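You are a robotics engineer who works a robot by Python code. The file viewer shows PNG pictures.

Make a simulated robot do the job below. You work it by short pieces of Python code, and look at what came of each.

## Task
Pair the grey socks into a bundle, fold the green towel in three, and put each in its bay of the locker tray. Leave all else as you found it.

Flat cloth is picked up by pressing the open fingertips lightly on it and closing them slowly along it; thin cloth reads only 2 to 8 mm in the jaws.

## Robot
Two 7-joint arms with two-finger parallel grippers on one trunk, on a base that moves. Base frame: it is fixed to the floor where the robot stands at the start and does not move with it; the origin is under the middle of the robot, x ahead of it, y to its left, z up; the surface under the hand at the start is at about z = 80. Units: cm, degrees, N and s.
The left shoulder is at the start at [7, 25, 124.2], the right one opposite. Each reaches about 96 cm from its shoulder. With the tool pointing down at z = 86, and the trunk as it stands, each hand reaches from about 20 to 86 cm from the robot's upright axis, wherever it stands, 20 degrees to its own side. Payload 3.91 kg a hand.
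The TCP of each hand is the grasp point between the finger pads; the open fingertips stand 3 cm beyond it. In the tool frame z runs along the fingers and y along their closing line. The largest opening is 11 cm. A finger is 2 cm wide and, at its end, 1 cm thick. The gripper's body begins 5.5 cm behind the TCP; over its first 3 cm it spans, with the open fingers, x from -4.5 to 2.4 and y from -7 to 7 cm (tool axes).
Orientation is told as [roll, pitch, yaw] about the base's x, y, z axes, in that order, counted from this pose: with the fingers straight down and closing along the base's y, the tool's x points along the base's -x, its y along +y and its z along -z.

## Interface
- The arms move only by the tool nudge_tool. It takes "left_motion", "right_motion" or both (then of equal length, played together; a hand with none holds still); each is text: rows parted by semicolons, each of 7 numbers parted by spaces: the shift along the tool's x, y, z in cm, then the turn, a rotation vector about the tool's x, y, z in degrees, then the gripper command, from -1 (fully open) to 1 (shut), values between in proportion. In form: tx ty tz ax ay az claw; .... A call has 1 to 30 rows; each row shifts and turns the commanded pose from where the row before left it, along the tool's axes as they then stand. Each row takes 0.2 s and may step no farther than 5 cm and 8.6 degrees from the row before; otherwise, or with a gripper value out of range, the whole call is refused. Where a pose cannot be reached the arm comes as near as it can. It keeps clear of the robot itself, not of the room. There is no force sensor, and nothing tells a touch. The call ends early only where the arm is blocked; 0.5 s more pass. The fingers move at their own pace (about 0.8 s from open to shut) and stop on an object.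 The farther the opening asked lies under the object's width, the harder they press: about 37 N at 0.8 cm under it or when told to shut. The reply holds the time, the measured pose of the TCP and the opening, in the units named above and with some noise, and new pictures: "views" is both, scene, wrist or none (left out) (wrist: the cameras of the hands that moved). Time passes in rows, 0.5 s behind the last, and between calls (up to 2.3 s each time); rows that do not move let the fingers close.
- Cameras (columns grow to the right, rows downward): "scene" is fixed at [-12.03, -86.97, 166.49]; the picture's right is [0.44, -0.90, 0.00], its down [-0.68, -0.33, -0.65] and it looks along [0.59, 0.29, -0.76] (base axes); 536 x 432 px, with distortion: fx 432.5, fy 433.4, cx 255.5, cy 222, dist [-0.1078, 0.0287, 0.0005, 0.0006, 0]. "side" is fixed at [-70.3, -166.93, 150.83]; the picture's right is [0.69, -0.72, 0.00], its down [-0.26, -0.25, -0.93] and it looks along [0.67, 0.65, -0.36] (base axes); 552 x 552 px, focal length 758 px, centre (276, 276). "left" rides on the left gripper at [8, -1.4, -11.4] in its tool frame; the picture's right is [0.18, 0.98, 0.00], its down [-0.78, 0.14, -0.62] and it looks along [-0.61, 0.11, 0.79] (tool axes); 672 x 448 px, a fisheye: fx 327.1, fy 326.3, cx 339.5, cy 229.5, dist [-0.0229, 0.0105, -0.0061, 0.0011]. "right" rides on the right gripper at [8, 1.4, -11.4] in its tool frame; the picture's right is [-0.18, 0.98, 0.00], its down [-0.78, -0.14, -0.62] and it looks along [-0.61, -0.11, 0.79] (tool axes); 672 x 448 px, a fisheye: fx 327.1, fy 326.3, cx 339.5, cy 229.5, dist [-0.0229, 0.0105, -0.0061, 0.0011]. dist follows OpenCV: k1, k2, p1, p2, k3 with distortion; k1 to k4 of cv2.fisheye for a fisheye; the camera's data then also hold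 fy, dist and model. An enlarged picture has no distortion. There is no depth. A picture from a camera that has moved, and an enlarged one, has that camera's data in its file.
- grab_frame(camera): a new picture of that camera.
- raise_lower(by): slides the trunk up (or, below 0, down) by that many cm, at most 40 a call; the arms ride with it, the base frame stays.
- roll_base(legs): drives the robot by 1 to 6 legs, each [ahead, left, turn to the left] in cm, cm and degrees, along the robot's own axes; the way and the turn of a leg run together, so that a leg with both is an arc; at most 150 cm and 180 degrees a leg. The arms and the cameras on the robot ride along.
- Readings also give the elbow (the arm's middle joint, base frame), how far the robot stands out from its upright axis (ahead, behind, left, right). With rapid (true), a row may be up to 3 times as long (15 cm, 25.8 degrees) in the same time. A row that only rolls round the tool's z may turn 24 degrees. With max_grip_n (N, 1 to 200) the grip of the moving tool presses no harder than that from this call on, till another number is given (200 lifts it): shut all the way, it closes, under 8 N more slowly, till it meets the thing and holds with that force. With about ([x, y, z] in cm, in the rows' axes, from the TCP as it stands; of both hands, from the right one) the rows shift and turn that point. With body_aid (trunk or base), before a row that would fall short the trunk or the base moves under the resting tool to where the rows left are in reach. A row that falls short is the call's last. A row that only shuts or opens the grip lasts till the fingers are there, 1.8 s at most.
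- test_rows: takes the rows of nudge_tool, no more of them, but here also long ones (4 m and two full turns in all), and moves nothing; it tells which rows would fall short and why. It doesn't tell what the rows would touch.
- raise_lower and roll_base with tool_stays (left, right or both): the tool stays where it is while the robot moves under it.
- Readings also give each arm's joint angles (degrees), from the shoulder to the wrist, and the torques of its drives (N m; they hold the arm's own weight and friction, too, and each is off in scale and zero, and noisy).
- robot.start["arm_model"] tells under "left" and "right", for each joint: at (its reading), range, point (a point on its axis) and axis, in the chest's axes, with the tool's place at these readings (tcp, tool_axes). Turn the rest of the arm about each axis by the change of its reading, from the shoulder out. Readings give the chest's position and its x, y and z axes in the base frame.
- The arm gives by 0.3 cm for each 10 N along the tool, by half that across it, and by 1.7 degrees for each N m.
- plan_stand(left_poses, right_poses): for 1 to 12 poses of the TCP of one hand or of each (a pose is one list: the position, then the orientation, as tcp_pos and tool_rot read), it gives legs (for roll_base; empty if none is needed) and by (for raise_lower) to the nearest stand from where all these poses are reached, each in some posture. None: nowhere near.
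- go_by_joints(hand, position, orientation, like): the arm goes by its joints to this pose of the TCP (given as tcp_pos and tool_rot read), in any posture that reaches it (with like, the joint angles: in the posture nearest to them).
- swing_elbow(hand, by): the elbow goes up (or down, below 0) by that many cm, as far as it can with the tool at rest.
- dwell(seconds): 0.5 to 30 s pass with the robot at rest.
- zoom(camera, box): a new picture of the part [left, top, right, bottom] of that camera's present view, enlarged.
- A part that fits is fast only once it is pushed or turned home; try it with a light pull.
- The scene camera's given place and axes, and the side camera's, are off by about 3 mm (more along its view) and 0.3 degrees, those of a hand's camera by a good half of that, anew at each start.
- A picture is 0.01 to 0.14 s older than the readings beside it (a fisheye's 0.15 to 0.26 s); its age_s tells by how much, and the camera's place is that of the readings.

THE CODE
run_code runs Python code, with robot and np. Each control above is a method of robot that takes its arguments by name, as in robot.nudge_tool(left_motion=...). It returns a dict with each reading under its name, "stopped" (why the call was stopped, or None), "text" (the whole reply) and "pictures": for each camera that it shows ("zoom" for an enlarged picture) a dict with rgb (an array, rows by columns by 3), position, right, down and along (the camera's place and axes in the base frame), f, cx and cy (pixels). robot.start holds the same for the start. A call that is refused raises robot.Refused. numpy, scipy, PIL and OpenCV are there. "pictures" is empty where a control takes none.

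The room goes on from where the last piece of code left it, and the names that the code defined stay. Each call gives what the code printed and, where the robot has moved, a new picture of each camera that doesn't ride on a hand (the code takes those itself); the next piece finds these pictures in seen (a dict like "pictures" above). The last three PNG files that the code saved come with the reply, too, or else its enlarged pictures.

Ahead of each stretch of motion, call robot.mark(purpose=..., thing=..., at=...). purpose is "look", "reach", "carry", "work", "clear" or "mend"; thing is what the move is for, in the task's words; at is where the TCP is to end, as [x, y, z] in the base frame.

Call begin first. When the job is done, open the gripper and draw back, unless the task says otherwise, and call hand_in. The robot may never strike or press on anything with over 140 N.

Request:
begin()

```text
The code runs in /workdir/runs/start0.
time_s: 0.0
left_tcp_pos: [57.87, -1.17, 99.88]
left_tool_rot: [0.1, 0.0, 0.0]
left_finger_gap: 10.99
left_joint angles: [58.2, 8.1, -55.4, 90.8, 55.1, -115.4, 64.7]
left_joint torques: [24.42, -3.19, 7.7, 5.02, 0.13, -0.04, 0.2]
left_elbow: [41.5, 29.22, 104.1]
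right_tcp_pos: [42.4, -54.89, 102.95]
right_tool_rot: [0.0, 0.0, 0.1]
right_finger_gap: 11.01
right_joint angles: [0.8, 107.8, -18.1, 112.9, 100.5, -67.6, 17.9]
right_joint torques: [6.45, 23.24, 10.21, -2.66, -0.36, -0.19, 0.22]
right_elbow: [8.64, -63.22, 135.78]
trunk travel left (down, up): [-67.7, 26.3]
robot x, y, heading: [0.17, -0.12, -0.0]
stands out: [63.1, 29.0, 36.4, 71.2]
chest position: [0.27, -0.23, 124.1]
chest axes: [[1.0, 0.0, -0.0032], [0.0, 1.0, 0.0019], [0.0032, -0.0019, 1.0]]
at 0 s; pictures: scene, side
```

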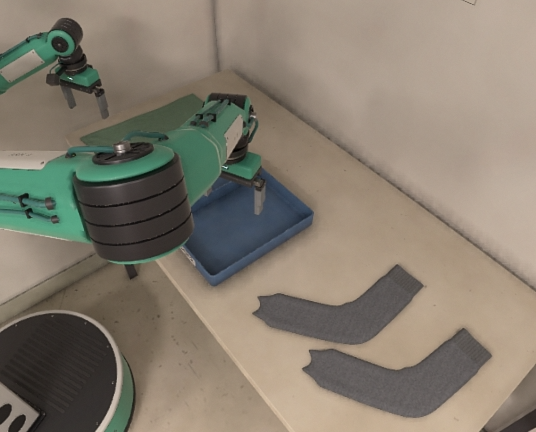

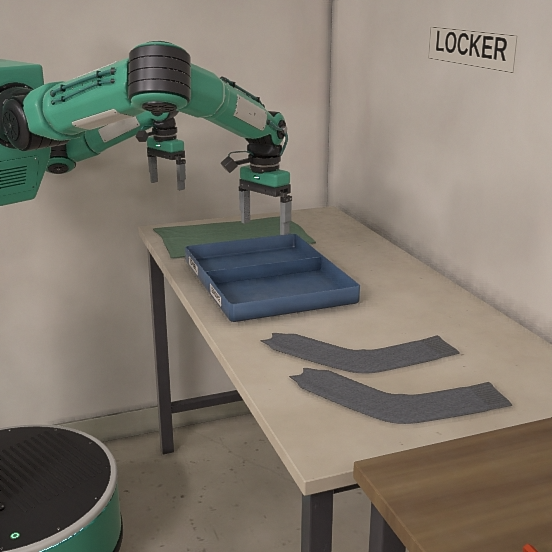

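```python
import numpy as np, cv2
from PIL import Image
print(robot.start.keys())
for k,v in robot.start.items():
    if k not in('pictures','text'): print(k,v)
for c,p in robot.start['pictures'].items(): print(c,{k:v for k,v in p.items() if k!='rgb'})
def save(p,name,scale=1):
    im=Image.fromarray(p['rgb'].astype(np.uint8))
    if scale!=1: im=im.resize((int(im.width*scale),int(im.height*scale)),Image.LANCZOS)
    im.save(name)
L0=robot.grab_frame(camera='left')['pictures']['left']
R0=robot.grab_frame(camera='right')['pictures']['right']
print({k:v for k,v in L0.items() if k!='rgb'})
save(L0,'L0.png',1.5);save(R0,'R0.png',1.5)
z=robot.zoom(camera='side',box=[140,190,380,350])
Z=z['pictures']['zoom'];save(Z,'z0.png')
print({k:v for k,v in Z.items() if k!='rgb'},Z['rgb'].shape)
```

```text
dict_keys(['stopped', 'text', 'time_s', 'left_tcp_pos', 'left_tool_rot', 'left_finger_gap', 'left_joint angles', 'left_joint torques', 'left_elbow', 'right_tcp_pos', 'right_tool_rot', 'right_finger_gap', 'right_joint angles', 'right_joint torques', 'right_elbow', 'trunk travel left (down, up)', 'robot x, y, heading', 'stands out', 'chest position', 'chest axes', 'pictures', 'arm_model'])
stopped None
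time_s 0.0
left_tcp_pos [57.87, -1.17, 99.88]
left_tool_rot [0.1, 0.0, 0.0]
left_finger_gap 10.99
left_joint angles [58.2, 8.1, -55.4, 90.8, 55.1, -115.4, 64.7]
left_joint torques [24.42, -3.19, 7.7, 5.02, 0.13, -0.04, 0.2]
left_elbow [41.5, 29.22, 104.1]
right_tcp_pos [42.4, -54.89, 102.95]
right_tool_rot [0.0, 0.0, 0.1]
right_finger_gap 11.01
right_joint angles [0.8, 107.8, -18.1, 112.9, 100.5, -67.6, 17.9]
right_joint torques [6.45, 23.24, 10.21, -2.66, -0.36, -0.19, 0.22]
right_elbow [8.64, -63.22, 135.78]
trunk travel left (down, up) [-67.7, 26.3]
robot x, y, heading [0.17, -0.12, -0.0]
stands out [63.1, 29.0, 36.4, 71.2]
chest position [0.27, -0.23, 124.1]
chest axes [[1.0, 0.0, -0.0032], [0.0, 1.0, 0.0019], [0.0032, -0.0019, 1.0]]
arm_model {'left': {'at': [58.22, 8.05, -55.38, 90.85, 55.11, -115.37, 64.74], 'range': [[-66.0, 170.0], [-23.0, 147.0], [-147.0, 147.0], [2.0, 144.0], [-164.0, 164.0], [-115.0, 115.0], [-172.0, 172.0]], 'point': [[6.6, 17.68, 0.02], [6.6, 25.24, 0.01], [16.72, 26.91, -6.22], [41.12, 29.18, -19.9], [47.36, 19.77, -15.8], [57.0, -0.76, -4.92], [57.03, -0.77, -10.42]], 'axis': [[0.0, -1.0, 0.0019], [0.5239, 0.0017, 0.8518], [-0.8434, -0.1391, 0.519], [-0.3633, -0.564, -0.7416], [-0.3833, 0.816, -0.4328], [-0.9044, -0.4268, -0.0036], [-0.0053, 0.0028, 1.0]], 'slides': [False, False, False, False, False, False, False], 'tcp': [57.11, -0.81, -23.92], 'tool_axes': [[-1.0, -0.0001, -0.0053], [0.0, 1.0, -0.0028], [0.0053, -0.0028, -1.0]]}, 'right': {'at': [0.81, 107.77, -18.14, 112.9, 100.5, -67.56, 17.88], 'range': [[-66.0, 170.0], [-23.0, 147.0], [-147.0, 147.0], [2.0, 144.0], [-164.0, 164.0], [-115.0, 115.0], [-172.0, 172.0]], 'point': [[6.6, -17.2, 0.09], [6.6, -24.76, 0.1], [6.53, -36.18, 3.79], [8.29, -63.02, 11.82], [19.47, -61.5, 7.71],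 [41.67, -54.4, -1.79], [41.7, -54.42, -7.28]], 'axis': [[0.0, -1.0, 0.0019], [-0.9998, 0.0, -0.0174], [-0.0053, -0.9517, 0.307], [0.2956, 0.2918, 0.9097], [0.8821, 0.2822, -0.3772], [0.3068, -0.9518, 0.0052], [0.0062, -0.0035, -1.0]], 'slides': [False, False, False, False, False, False, False], 'tcp': [41.78, -54.47, -20.78], 'tool_axes': [[-1.0, 0.0003, -0.0062], [0.0003, 1.0, -0.0035], [0.0062, -0.0035, -1.0]]}}
scene {'position': array([-12.03, -86.97, 166.49]), 'right': array([ 0.4414, -0.8973,  0.    ]), 'down': array([-0.6781, -0.3336, -0.6549]), 'along': array([ 0.5877,  0.2891, -0.7557]), 'f': 432.5, 'cx': 255.5, 'cy': 222.0, 'fy': 433.4, 'dist': array([-0.1078,  0.0287,  0.0005,  0.0006,  0.    ]), 'model': 'radial', 'age_s': 0.098}
right {'position': array([ 34.57, -53.49, 114.22]), 'right': array([ 1.794e-01,  9.837e-01, -1.000e-04]), 'down': array([ 0.7761, -0.1414,  0.6145]), 'along': array([ 0.6046, -0.1103, -0.7888]), 'f': 327.1, 'cx': 339.5, 'cy': 229.5, 'fy': 326.3, 'dist': array([-0.0229,  0.0105, -0.0061,  0.0011]), 'model': 'fisheye', 'age_s': 0.185}
left {'position': array([ 49.88,  -2.74, 111.05]), 'right': array([-0.1771,  0.9842,  0.0033]), 'down': array([0.7776, 0.1378, 0.6135]), 'along': array([ 0.6033,  0.1112, -0.7897]), 'f': 327.1, 'cx': 339.5, 'cy': 229.5, 'fy': 326.3, 'dist': array([-0.0229,  0.0105, -0.0061,  0.0011]), 'model': 'fisheye', 'age_s': 0.205}
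side {'position': array([ -70.3 , -166.93,  150.83]), 'right': array([ 0.6931, -0.7208,  0.    ]), 'down': array([-0.2618, -0.2518, -0.9317]), 'along': array([ 0.6716,  0.6458, -0.3632]), 'f': 758.3, 'cx': 276.0, 'cy': 276.0, 'age_s': 0.1}
{'position': array([ 49.88,  -2.74, 111.05]), 'right': array([-0.1771,  0.9842,  0.0033]), 'down': array([0.7776, 0.1378, 0.6135]), 'along': array([ 0.6033,  0.1112, -0.7897]), 'f': 327.1, 'cx': 339.5, 'cy': 229.5, 'fy': 326.3, 'dist': array([-0.0229,  0.0105, -0.0061,  0.0011]), 'model': 'fisheye', 'age_s': 0.205}
{'position': array([ -70.3 , -166.93,  150.83]), 'right': array([ 0.6931, -0.7208,  0.    ]), 'down': array([-0.2618, -0.2518, -0.9317]), 'along': array([ 0.6716,  0.6458, -0.3632]), 'f': 1744.1, 'cx': 312.8, 'cy': 289.8, 'age_s': 0.1} (552, 552, 3)
at 0 s; pictures: L0.png, R0.png, z0.png
```

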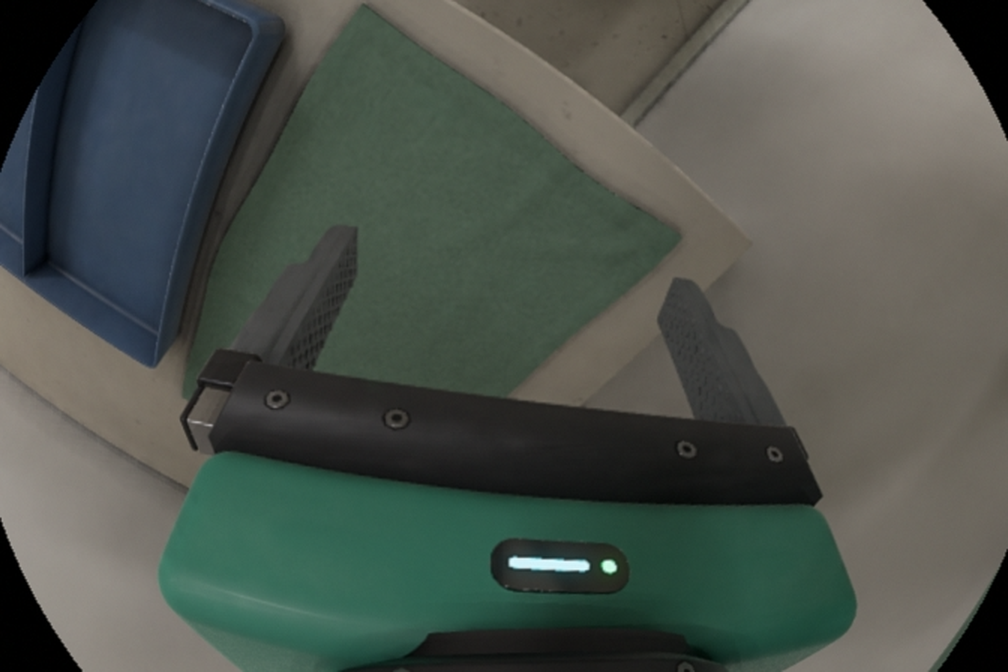

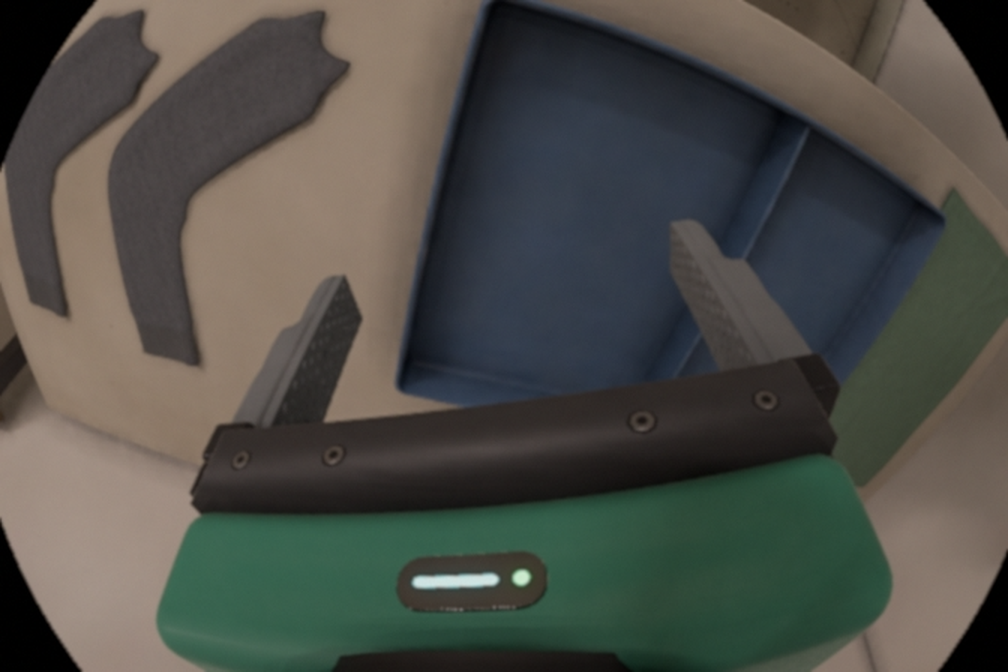

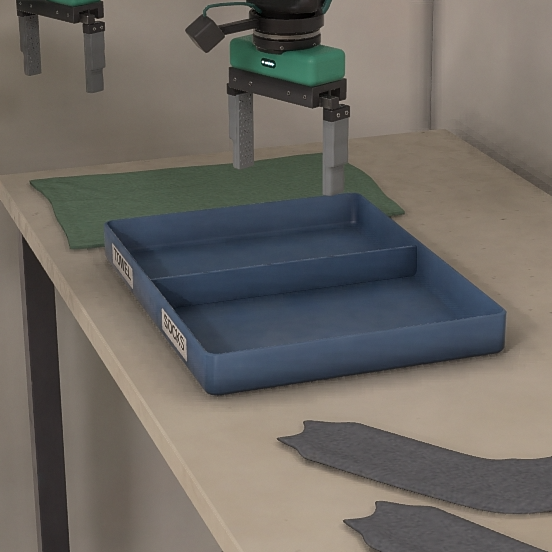

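```python
def proj(p,P):
    P=np.asarray(P,float); sh=P.shape[:-1]; P=P.reshape(-1,3)
    d=P-p['position']
    x=d@p['right'];y=d@p['down'];z=d@p['along']
    fy=p.get('fy',p['f'])
    m=p.get('model')
    if m=='fisheye':
        r=np.hypot(x,y);th=np.arctan2(r,z);k=p['dist']
        td=th*(1+k[0]*th**2+k[1]*th**4+k[2]*th**6+k[3]*th**8)
        u=x/(r+1e-9)*td;v=y/(r+1e-9)*td
        bad=th>1.25
    else:
        u=x/z;v=y/z;bad=z<=0
        if m=='radial':
            k1,k2,p1,p2,k3=p['dist'];r2=u*u+v*v;g=1+k1*r2+k2*r2**2+k3*r2**3
            bad=bad|(r2>1.5)
            u,v=u*g+2*p1*u*v+p2*(r2+2*u*u),v*g+p1*(r2+2*v*v)+2*p2*u*v
    o=np.stack([p['f']*u+p['cx'],fy*v+p['cy']],-1);o[bad]=-1e4
    return o.reshape(sh+(2,))
def ray(p,uv):
    fy=p.get('fy',p['f']);m=p.get('model')
    K=np.array([[p['f'],0,p['cx']],[0,fy,p['cy']],[0,0,1.]])
    pt=np.array(uv,float).reshape(1,1,2)
    if m=='fisheye': n=cv2.fisheye.undistortPoints(pt,K,np.array(p['dist'],float))[0,0]
    elif m=='radial': n=cv2.undistortPoints(pt,K,np.array(p['dist'],float))[0,0]
    else: n=np.array([(uv[0]-p['cx'])/p['f'],(uv[1]-p['cy'])/fy])
    d=n[0]*p['right']+n[1]*p['down']+p['along']
    return d/np.linalg.norm(d)
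def hit(p,uv,z=80):
    d=ray(p,uv);return p['position']+d*(z-p['position'][2])/d[2]
def tri(obs):
    A=np.zeros((3,3));b=np.zeros(3)
    for p,uv in obs:
        d=ray(p,uv);M=np.eye(3)-np.outer(d,d);A+=M;b+=M@p['position']
    X=np.linalg.solve(A,b)
    return X,[np.round(proj(p,X)-uv,1) for p,uv in obs]
def ortho(p,x0,x1,y0,y1,z=80,s=8,grid=10,name=None):
    # up = +x, left = +y
    xs=x1-(np.arange(int((x1-x0)*s))+.5)/s; ys=y1-(np.arange(int((y1-y0)*s))+.5)/s
    X,Y=np.meshgrid(xs,ys,indexing='ij')
    uv=proj(p,np.stack([X,Y,np.full_like(X,z)],-1)).astype(np.float32)
    im=cv2.remap(np.ascontiguousarray(p['rgb']).astype(np.uint8),uv[...,0],uv[...,1],cv2.INTER_CUBIC)
    if grid:
        ov=im.copy()
        for x in np.arange(np.ceil(x0/grid)*grid,x1,grid):
            r=int((x1-x)*s);cv2.line(ov,(0,r),(im.shape[1],r),(255,255,0),1)
        for y in np.arange(np.ceil(y0/grid)*grid,y1,grid):
            c=int((y1-y)*s);cv2.line(ov,(c,0),(c,im.shape[0]),(255,255,0),1)
        im=cv2.addWeighted(im,.75,ov,.25,0)
        for x in np.arange(np.ceil(x0/grid)*grid,x1,grid):
            cv2.putText(im,'%g'%x,(2,int((x1-x)*s)-2),0,.4,(255,255,0),1)
        for y in np.arange(np.ceil(y0/grid)*grid,y1,grid):
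            cv2.putText(im,'%g'%y,(int((y1-y)*s)+2,12),0,.4,(255,255,0),1)
    if name: Image.fromarray(im).save(name)
    return im
S0=robot.start['pictures']['scene'];D0=robot.start['pictures']['side']
a=ortho(S0,-10,100,-130,30,s=6,name='a.png')
b=ortho(D0,-10,100,-130,30,s=6,name='b.png')
c=np.hstack([ortho(L0,20,100,-50,30,s=6),ortho(R0,0,80,-110,-10,s=6)]);Image.fromarray(c).save('c.png')
```

```text
at 0 s; pictures: a.png, b.png, c.png
```

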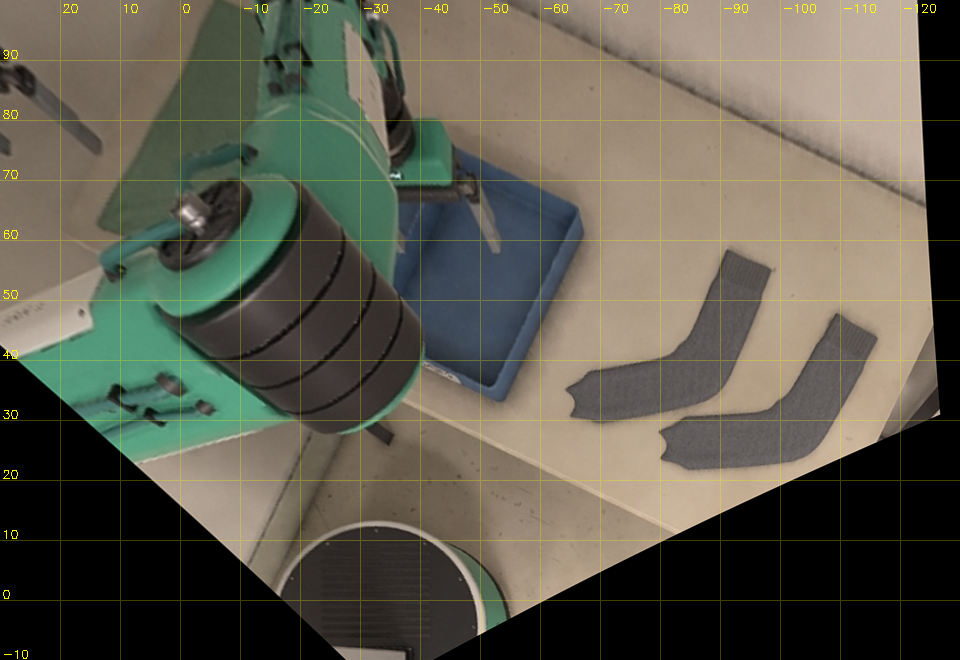

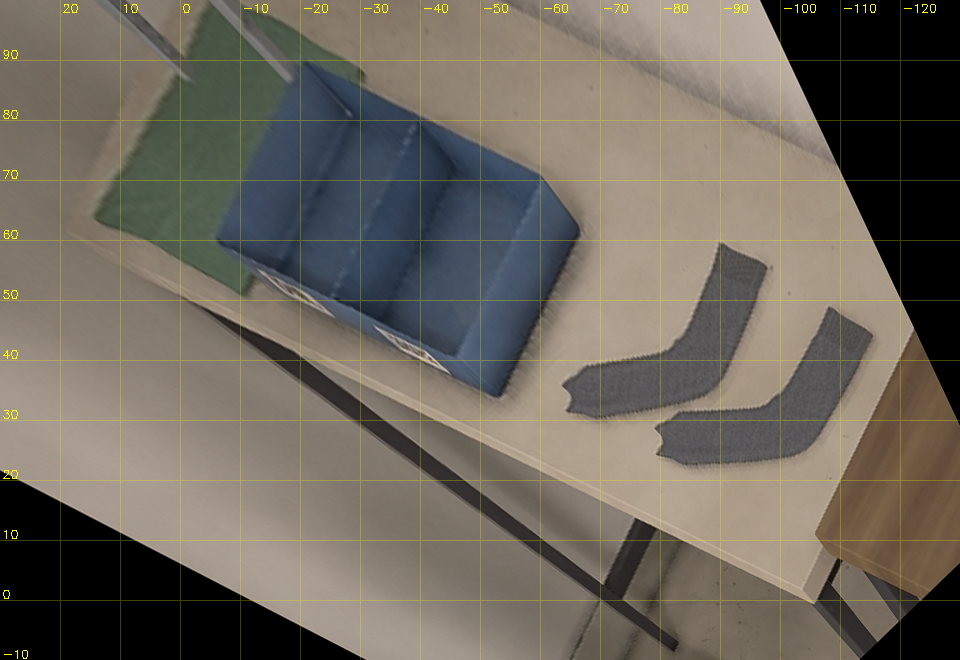

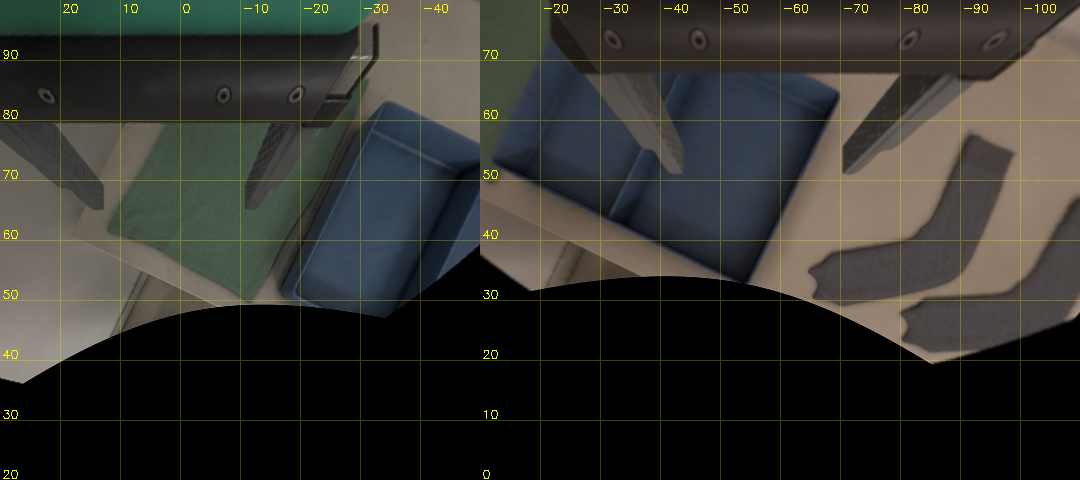

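```python
Zs=robot.zoom(camera='scene',box=[240,220,510,432])['pictures']['zoom'];save(Zs,'a.png',2)
Zd=robot.zoom(camera='side',box=[250,260,530,540])['pictures']['zoom'];save(Zd,'b.png',2)
Zt=robot.zoom(camera='side',box=[135,150,365,330])['pictures']['zoom'];save(Zt,'c.png',2)
```

```text
at 0 s; pictures: a.png, b.png, c.png
```

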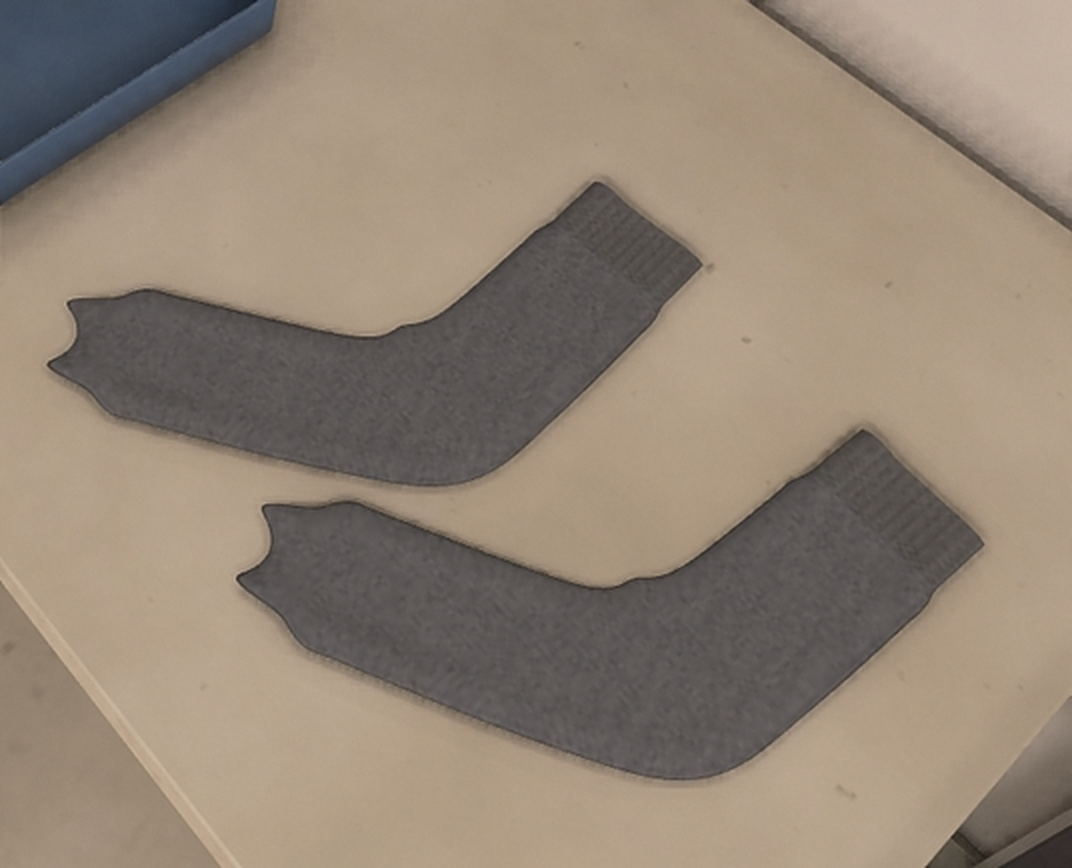

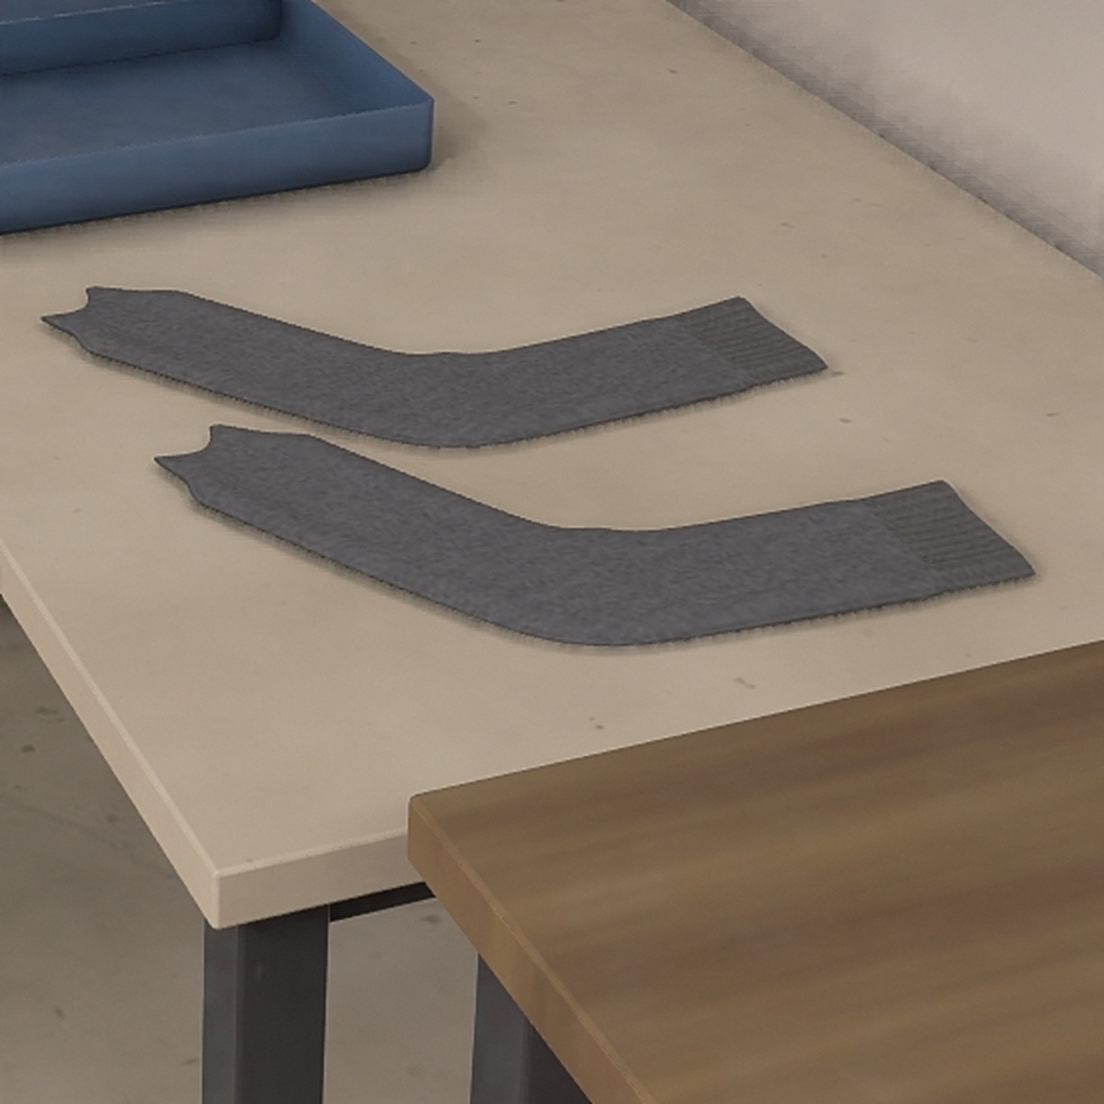

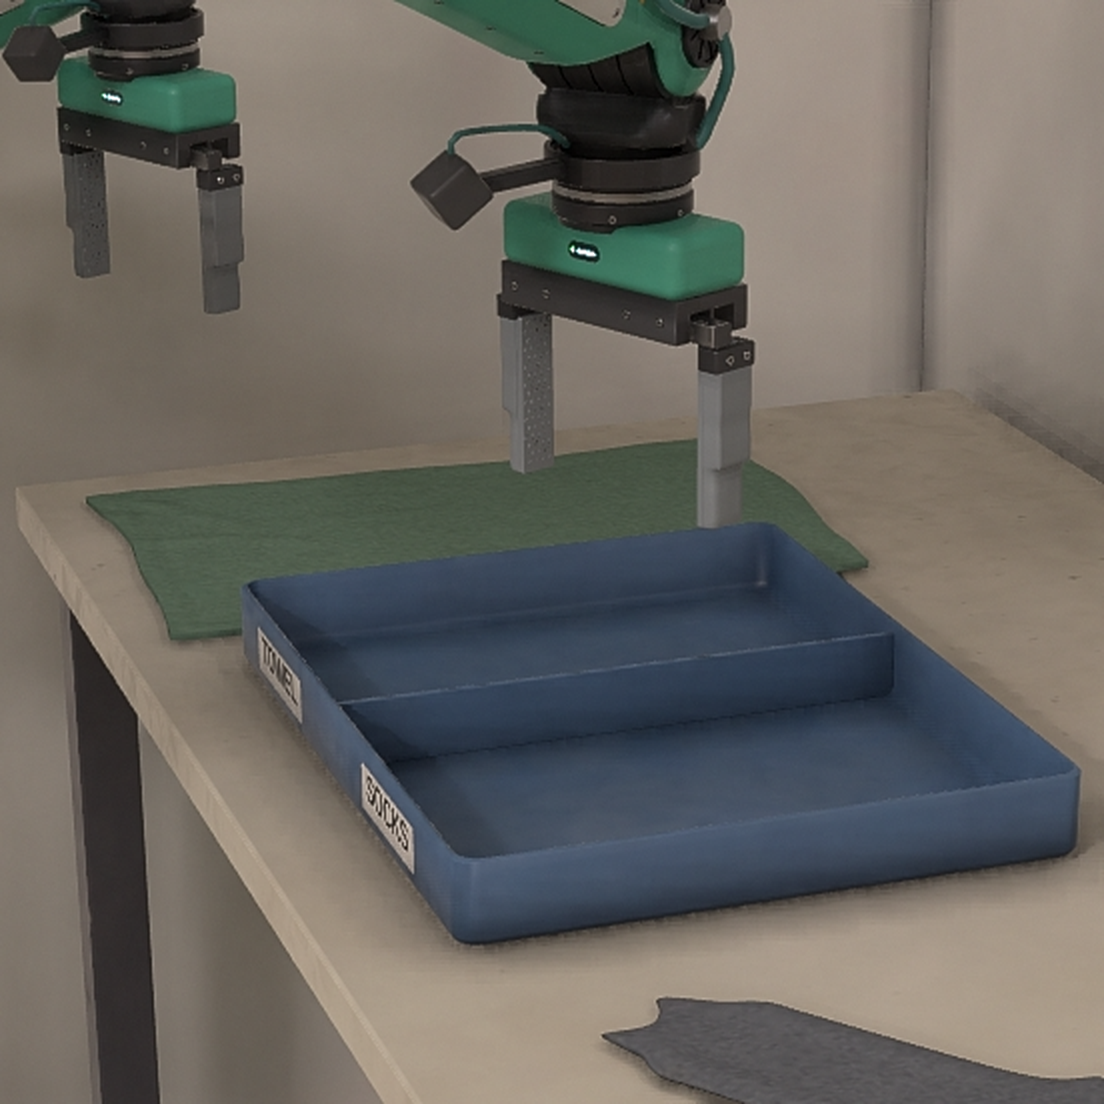

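```python
def h2(uv): return (np.array(uv,float)+.5)/2-.5
def h15(uv): return (np.array(uv,float)+.5)/1.5-.5
pts={'A_c1':[(Zs,h2((597,181))),(Zd,h2((740,296))),(R0,h15((199,365)))],
'A_c2':[(Zs,h2((703,264))),(Zd,h2((828,368))),(R0,h15((143,351)))],
'A_t1':[(Zs,h2((67,300))),(Zd,h2((87,288))),(R0,h15((350,64)))],
'A_t2':[(Zs,h2((47,365))),(Zd,h2((40,318))),(R0,h15((325,11)))],
'B_c1':[(Zs,h2((864,429))),(Zd,h2((945,480))),(R0,h15((67,317)))],
'B_c2':[(Zs,h2((985,545))),(Zd,h2((1035,572))),(R0,h15((31,301)))],
'B_t1':[(Zs,h2((262,505))),(Zd,h2((212,425))),(R0,h15((159,57)))],
'B_t2':[(Zs,h2((236,579))),(Zd,h2((154,459))),(R0,h15((143,10)))],
'T_nl':[(Zt,h2((86,497))),(L0,h15((683,236)))],
'T_nr':[(Zt,h2((170,638))),(L0,h15((364,3))),(R0,h15((954,188)))],
'T_fr':[(Zt,h2((868,565))),(L0,h15((183,398)))],
'tab_nl':[(Zt,h2((16,487))),(L0,h15((752,242)))],
'tray_nl':[(Zt,h2((243,583))),(L0,h15((283,18))),(R0,h15((946,220)))],
'tray_fl':[(Zt,h2((768,522))),(L0,h15((155,366)))],
'tray_fr':[(Zt,h2((1081,768))),(R0,h15((396,388)))],
'tray_nr':[(Zt,h2((458,859))),(R0,h15((488,0)))],
'div_n':[(Zt,h2((340,705))),(R0,h15((808,126)))],
'div_f':[(Zt,h2((893,633))),(L0,h15((22,277)))],
}
for k,o in pts.items():
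    X,r=tri(o);print(k,X.round(2),[list(a) for a in r])
```

```text
A_c1 [ 57.44 -91.17  80.87] [[np.float64(-0.5), np.float64(0.9)], [np.float64(-1.7), np.float64(2.0)], [np.float64(-0.4), np.float64(2.6)]]
A_c2 [ 54.27 -98.63  80.58] [[np.float64(-0.6), np.float64(1.5)], [np.float64(-0.6), np.float64(0.3)], [np.float64(0.0), np.float64(1.6)]]
A_t1 [ 34.82 -64.48  80.56] [[np.float64(0.6), np.float64(0.3)], [np.float64(-1.1), np.float64(-0.2)], [np.float64(0.1), np.float64(0.6)]]
A_t2 [ 30.42 -65.28  80.51] [[np.float64(0.4), np.float64(-0.5)], [np.float64(-1.0), np.float64(0.3)], [np.float64(-0.3), np.float64(0.3)]]
B_c1 [  47.14 -109.14   80.78] [[np.float64(-1.0), np.float64(0.2)], [np.float64(-1.5), np.float64(2.5)], [np.float64(-0.6), np.float64(1.9)]]
B_c2 [  43.18 -116.08   80.41] [[np.float64(-2.4), np.float64(-0.7)], [np.float64(0.4), np.float64(2.3)], [np.float64(-0.8), np.float64(1.1)]]
B_t1 [ 27.95 -79.84  80.41] [[np.float64(-0.2), np.float64(-0.9)], [np.float64(-0.6), np.float64(0.9)], [np.float64(-0.6), np.float64(0.3)]]
B_t2 [ 23.38 -80.14  80.44] [[np.float64(-0.2), np.float64(-0.8)], [np.float64(-1.0), np.float64(0.9)], [np.float64(-0.7), np.float64(0.6)]]
T_nl [61.4  11.63 80.99] [[np.float64(-1.6), np.float64(0.0)], [np.float64(-1.5), np.float64(1.1)]]
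T_nr [ 49.47 -11.68  80.27] [[np.float64(-1.1), np.float64(2.1)], [np.float64(-1.5), np.float64(0.3)], [np.float64(1.1), np.float64(1.3)]]
T_fr [ 86.96 -31.45  80.17] [[np.float64(-1.0), np.float64(1.6)], [np.float64(-0.5), np.float64(1.3)]]
tab_nl [60.53 17.58 80.56] [[np.float64(-0.5), np.float64(-0.1)], [np.float64(-0.5), np.float64(0.3)]]
tray_nl [ 51.02 -15.87  83.79] [[np.float64(-4.7), np.float64(5.5)], [np.float64(-7.0), np.float64(7.3)], [np.float64(2.8), np.float64(0.5)]]
tray_fl [ 79.07 -30.25  84.2 ] [[np.float64(-2.5), np.float64(3.8)], [np.float64(-1.5), np.float64(3.5)]]
tray_fr [ 60.33 -67.98  84.89] [[np.float64(-2.6), np.float64(2.7)], [np.float64(-0.7), np.float64(2.8)]]
tray_nr [ 32.77 -54.26  84.88] [[np.float64(2.4), np.float64(-0.1)], [np.float64(1.4), np.float64(-2.0)]]
div_n [ 42.57 -34.48  84.46] [[np.float64(-0.6), np.float64(-0.2)], [np.float64(-0.4), np.float64(0.3)]]
div_f [ 70.95 -47.09  83.91] [[np.float64(-1.2), np.float64(1.7)], [np.float64(-0.7), np.float64(1.4)]]
at 0 s; pictures: none, as the robot has not moved
```

```python
TH=np.radians(-26.0)
U=np.array([np.cos(TH),np.sin(TH),0]);V=np.array([-np.sin(TH),np.cos(TH),0]);W=np.array([0,0,1.])
def B(u,v,z=80.): return u*U+v*V+z*W
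def T(P): P=np.asarray(P,float);return np.array([P@U,P@V,P[2]])
def orthoT(p,x0,x1,y0,y1,z=80.4,s=10,grid=5,name=None):
    q=dict(p);M=np.array([U,V,W])
    for k in('position','right','down','along'): q[k]=M@p[k]
    return ortho(q,x0,x1,y0,y1,z,s,grid,name)
for k,o in pts.items():
    X,r=tri(o);print(k,T(X).round(1))
orthoT(Zs,45,105,-100,-30,s=14,name='a.png')
a=orthoT(L0,42,100,-10,50,s=10);b=orthoT(Zt,42,100,-10,50,s=10)
Image.fromarray(np.hstack([a,b])).save('b.png')
a=orthoT(L0,45,95,-45,15,z=84.6,s=9);b=orthoT(R0,45,95,-45,15,z=84.6,s=9);c=orthoT(Zt,45,95,-45,15,z=84.6,s=9)
Image.fromarray(np.hstack([a,b,c])).save('c.png')
```

```text
A_c1 [ 91.6 -56.8  80.9]
A_c2 [ 92.  -64.9  80.6]
A_t1 [ 59.6 -42.7  80.6]
A_t2 [ 56.  -45.3  80.5]
B_c1 [ 90.2 -77.4  80.8]
B_c2 [ 89.7 -85.4  80.4]
B_t1 [ 60.1 -59.5  80.4]
B_t2 [ 56.1 -61.8  80.4]
T_nl [50.1 37.4 81. ]
T_nr [49.6 11.2 80.3]
T_fr [91.9  9.9 80.2]
tab_nl [46.7 42.3 80.6]
tray_nl [52.8  8.1 83.8]
tray_fl [84.3  7.5 84.2]
tray_fr [ 84.  -34.7  84.9]
tray_nr [ 53.2 -34.4  84.9]
div_n [ 53.4 -12.3  84.5]
div_f [ 84.4 -11.2  83.9]
at 0 s; pictures: a.png, b.png, c.png
```

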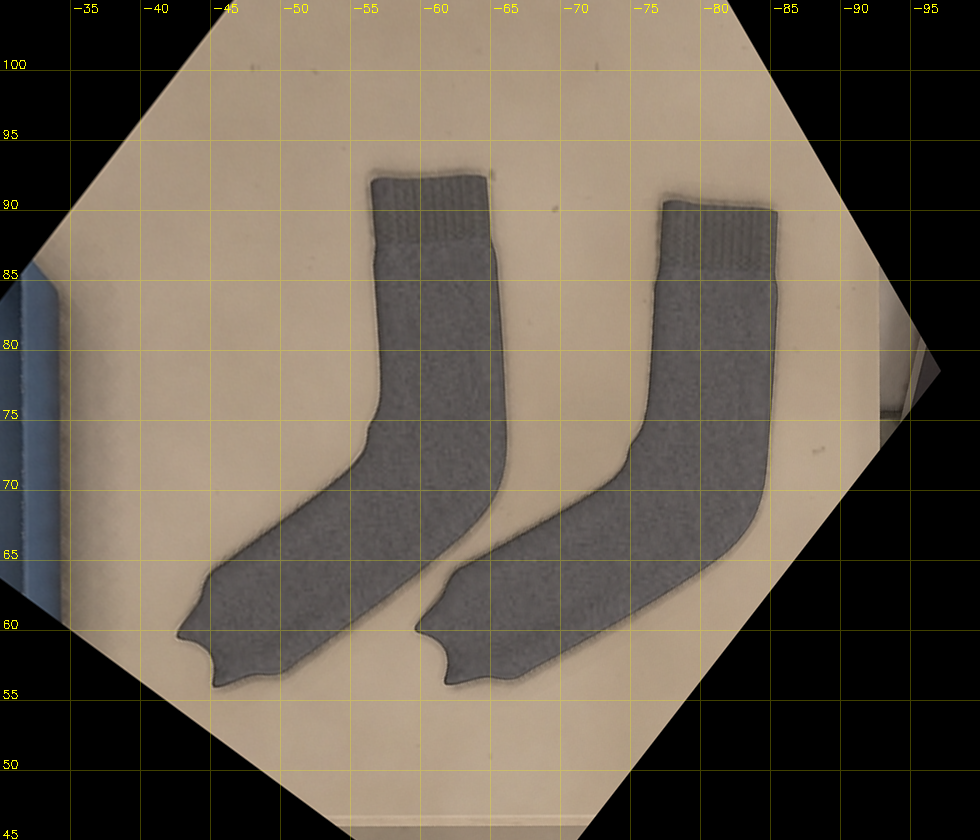

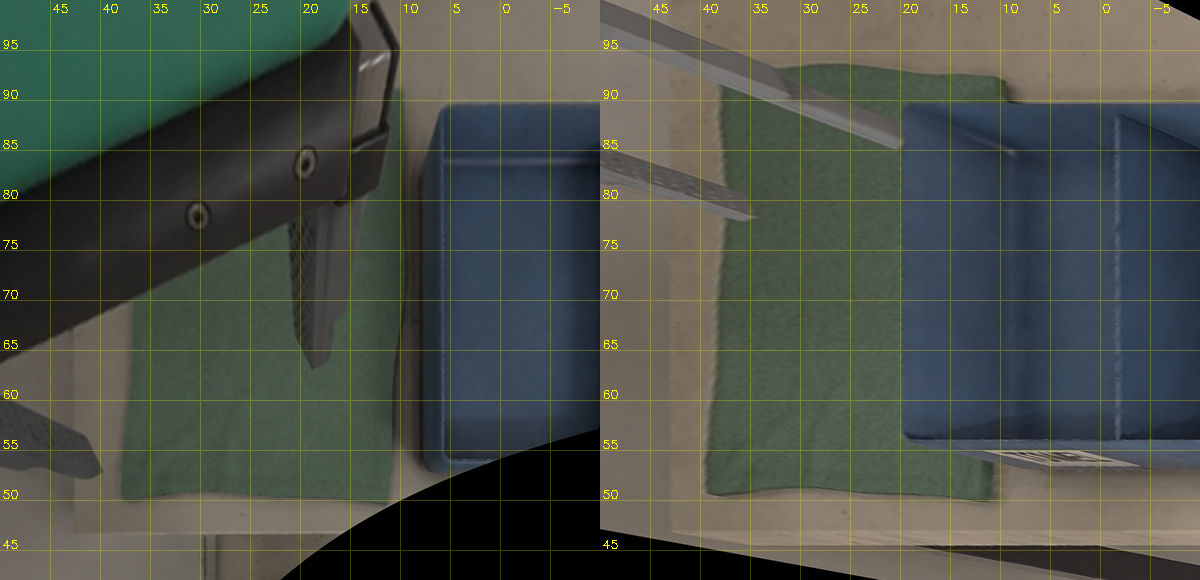

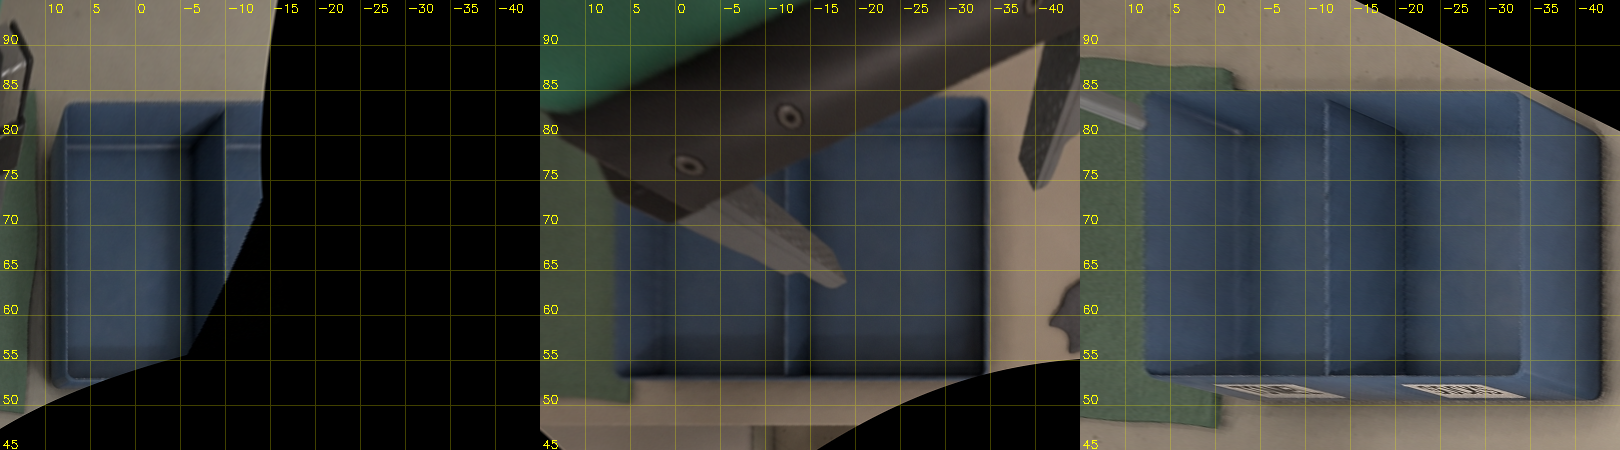

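```python
Za=robot.zoom(camera='side',box=[0,300,252,552])['pictures']['zoom'];save(Za,'a.png',1.5)
Zb=robot.zoom(camera='side',box=[340,340,552,552])['pictures']['zoom'];save(Zb,'b.png',1.5)
print('left wall base',T(hit(D0,(120,442),0)),T(hit(D0,(157,436),0)),T(hit(S0,(0,328),0)),T(hit(S0,(100,272),0)))
print('left leg foot',T(hit(D0,(167,453),0)))
X,r=tri([(D0,(328,100)),(S0,(216,30))]);print('corner',T(X),r)
print('table far left',T(hit(D0,(334,207),80.2)),T(hit(S0,(229,69),80.2)))
print('table far edge',T(hit(S0,(450,228),80.2)),T(hit(S0,(535,289),80.2)))
print('wood corner',[T(hit(D0,(354,461),z)).round(1) for z in(76,80,84,88)])
print('wood edge',[T(hit(D0,(551,416),z)).round(1) for z in(76,80,84,88)])
print('scene cam',T(S0['position']),'side',T(D0['position']))
for z in(25,30,35,40): print('base rim',z,[hit(S0,uv,z).round(1) for uv in[(55,311),(125,380),(110,420),(10,322)]])
help(robot.plan_stand);help(robot.test_rows);help(robot.nudge_tool)
```

```text
left wall base [36.59211307 50.76862211  0.        ] [49.55285195 50.02332788  0.        ] [-9.60730726 50.69490302  0.        ] [3.90356480e+01 5.08614762e+01 2.84217094e-14]
left leg foot [50.61860273 38.55390168  0.        ]
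corner [ 88.01476606   4.57951104 119.85792328] [array([-15.8,   7.4]), array([15.5, -9.6])]
table far left [112.40593403  42.27716977  80.2       ] [113.12190112  43.96923439  80.2       ]
table far edge [112.8006008  -57.76334159  80.2       ] [113.52770477 -82.77396126  80.2       ]
wood corner [array([ 59., -85.,  76.]), array([ 56.4, -90.1,  80. ]), array([ 53.7, -95.3,  84. ]), array([  51.1, -100.4,   88. ])]
wood edge [array([ 99.2, -84.8,  76. ]), array([ 94.4, -89.9,  80. ]), array([ 89.7, -95.1,  84. ]), array([  84.9, -100.2,   88. ])]
scene cam [ 27.31264626 -83.4417231  166.49      ] side [   9.99207408 -180.85318177  150.83      ]
base rim 25 [array([25. , 15.4, 25. ]), array([ 16. , -24.4,  25. ]), array([  3., -28.,  25.]), array([13.4, 27.7, 25. ])]
base rim 30 [array([23.7, 11.8, 30. ]), array([ 15. , -26.6,  30. ]), array([  2.5, -30.1,  30. ]), array([12.5, 23.6, 30. ])]
base rim 35 [array([22.4,  8.1, 35. ]), array([ 14. , -28.9,  35. ]), array([  2. , -32.2,  35. ]), array([11.6, 19.6, 35. ])]
base rim 40 [array([21.1,  4.5, 40. ]), array([ 13. , -31.1,  40. ]), array([  1.4, -34.2,  40. ]), array([10.7, 15.5, 40. ])]
Help on function call in module __main__:

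call(**given)

Help on function call in module __main__:

call(**given)

Help on function call in module __main__:

call(**given)
at 0 s; pictures: a.png, b.png
```

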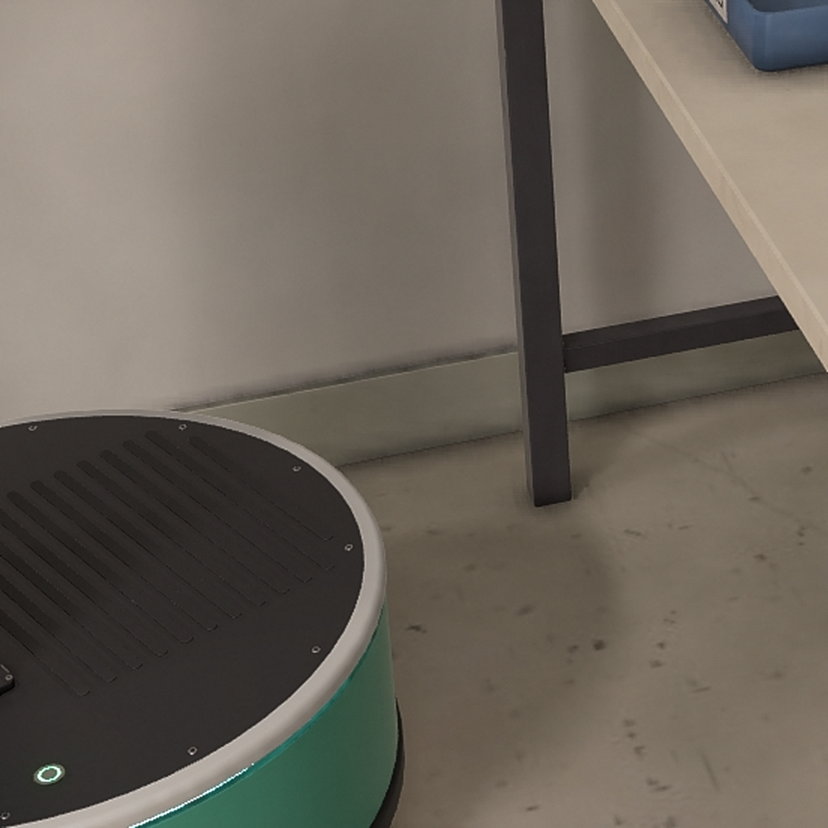

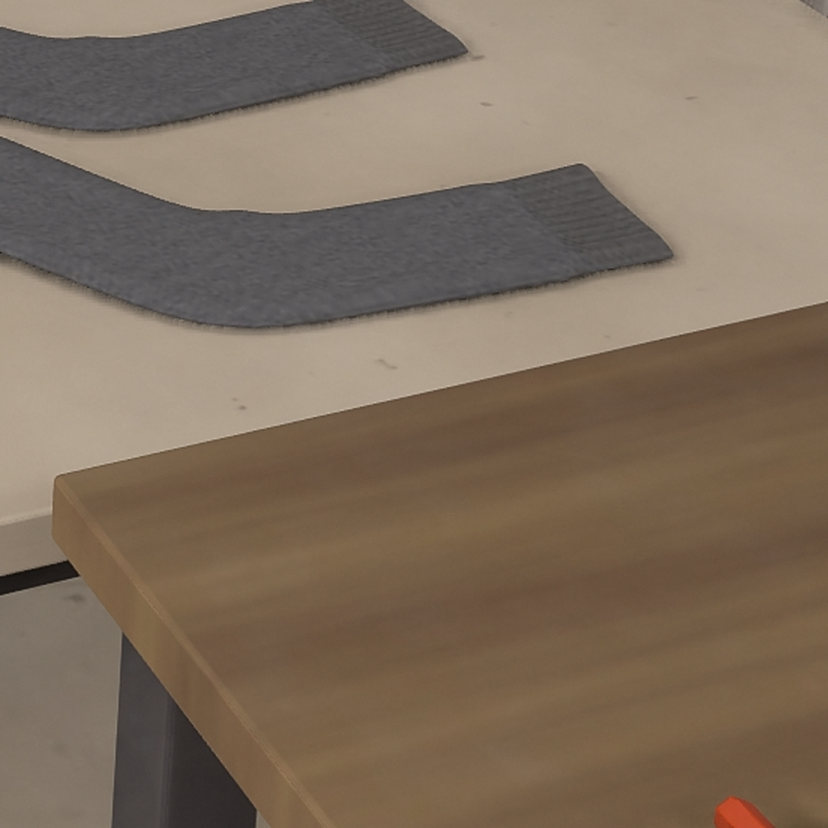

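```python
from scipy.spatial.transform import Rotation as Ro, Slerp
RD=np.diag([-1.,1,-1])
def rpy2R(r): return Ro.from_euler('xyz',r,degrees=True).as_matrix()@RD
def R2rpy(R): return Ro.from_matrix(R@RD).as_euler('xyz',degrees=True)
def rot(ax,deg): ax=np.asarray(ax,float);return Ro.from_rotvec(ax/np.linalg.norm(ax)*np.radians(deg)).as_matrix()
def ori(yaw,tilt=0,toward=0):
    # yaw in the table frame; fingers lean by tilt so that they point toward the table-frame heading 'toward'
    R=rot(W,yaw-26)@RD
    if tilt:
        d=np.cos(np.radians(toward))*U+np.sin(np.radians(toward))*V
        R=rot(np.cross(d,W),tilt)@R
    return R
AM=robot.start['arm_model']
def fk(h,q,st):
    m=AM[h];R=np.eye(3);t=np.zeros(3);P=[]
    for i in range(7):
        p=np.array(m['point'][i]);P.append(R@p+t)
        Ri=rot(m['axis'][i],q[i]-m['at'][i]);t=R@(p-Ri@p)+t;R=R@Ri
    C=np.array(st['chest axes']).T;c=np.array(st['chest position'])
    return C@(R@np.array(m['tcp'])+t)+c, C@R@np.array(m['tool_axes']).T, [C@p+c for p in P]
last=robot.start
for h in('left','right'):
    p,R,P=fk(h,last[h+'_joint angles'],last);print(p.round(2),R2rpy(R).round(1),P[3].round(1),np.linalg.norm(P[3]-P[1]),np.linalg.norm(P[5]-P[3]))
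def pose6(p,R): return [float(a) for a in list(np.round(p,2))+list(np.round(R2rpy(R),2))]
r=robot.plan_stand(left_poses=[pose6(B(60,-64,83),ori(-55)),pose6(B(59,-46,83),ori(-55)),pose6(B(78,-61,86),ori(-30))],right_poses=[pose6(B(88,-81,83),ori(0)),pose6(B(90,-60,83),ori(0)),pose6(B(66,-55,86),ori(-20))])
print(r['text'])
print(robot.test_rows(right_motion='0 0 5 0 0 0 -1')['text'])
```

```text
[57.32 -0.93 99.94] [ 0.  -0.1  0. ] [ 41.3  29.  104.1] 40.04470230117237 37.0539218829919
[ 41.99 -54.67 103.12] [-0.1 -0.2 -0. ] [  8.6 -63.3 135.8] 40.05059448359846 37.06442557214164
legs: [[0.0, -67.5, 0.0]]
by: 0.0
every row is in reach
at 0 s; pictures: scene, side
```

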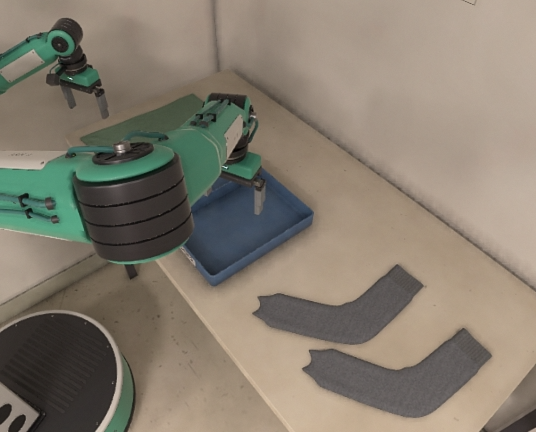

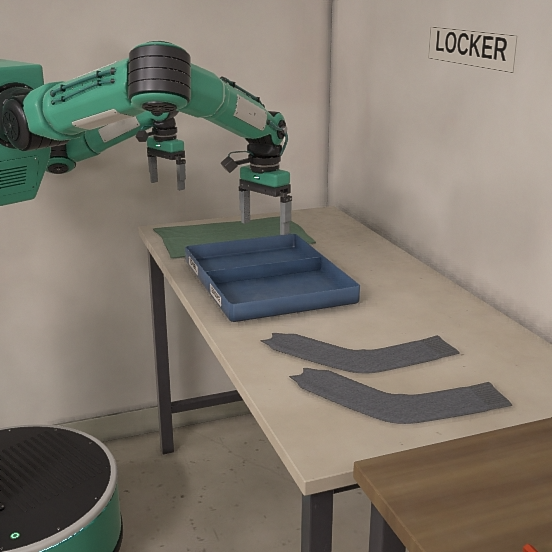

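```python
def leg_to(st,u,v,head):
    x,y,h=st['robot x, y, heading'];d=B(u,v)[:2]-np.array([x,y]);hr=np.radians(h)
    d=np.array([[np.cos(hr),np.sin(hr)],[-np.sin(hr),np.cos(hr)]])@d
    t=np.radians(head-26-h)
    if abs(t)>1e-3:
        M=np.array([[np.sin(t),-(1-np.cos(t))],[1-np.cos(t),np.sin(t)]])/t;d=np.linalg.solve(M,d)
    return [float(round(d[0],1)),float(round(d[1],1)),float(round(np.degrees(t),1))]
def show(st):
    x,y,h=st['robot x, y, heading'];print('t',st['time_s'],'stopped',st['stopped'],'base',T([x,y,0])[:2].round(1),round(h+26,1),'chest z',st['chest position'][2])
    for k in('left','right'):
        print(' ',k,'T',T(st[k+'_tcp_pos']).round(2),'rpy',st[k+'_tool_rot'],'gap',st[k+'_finger_gap'],'elbow',T(st[k+'_elbow']).round(1),'q',st[k+'_joint angles'],'tq',st[k+'_joint torques'])
lg=leg_to(last,19,-53,0);print(lg)
robot.mark(purpose='reach',thing='grey socks',at=[float(a) for a in B(88,-81,83).round(1)])
last=robot.roll_base(legs=[lg]);show(last)
L1=robot.grab_frame(camera='left')['pictures']['left'];R1=robot.grab_frame(camera='right')['pictures']['right']
save(L1,'a.png',1.5);save(R1,'b.png',1.5)
```

```text
[6.5, -56.3, -26.0]
t 4.0 stopped None base [ 18.3 -52.3] -0.7 chest z 124.09
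  left T [ 76.18 -54.52  99.81] rpy [0.2, 0.0, -26.7] gap 10.99 elbow [ 60.4 -24.2 104.3] q [58.3, 8.0, -55.4, 90.8, 55.1, -115.4, 64.7] tq [24.51, -2.64, 7.71, 5.23, 0.06, 0.04, 0.15]
  right T [  60.08 -107.92  102.88] rpy [0.1, 0.1, -26.7] gap 11.01 elbow [  26.6 -116.2  136. ] q [0.8, 107.7, -18.1, 112.9, 100.6, -67.6, 17.9] tq [6.14, 23.88, 10.32, -2.59, -0.39, -0.19, 0.21]
at 4 s; pictures: scene, side, a.png, b.png
```

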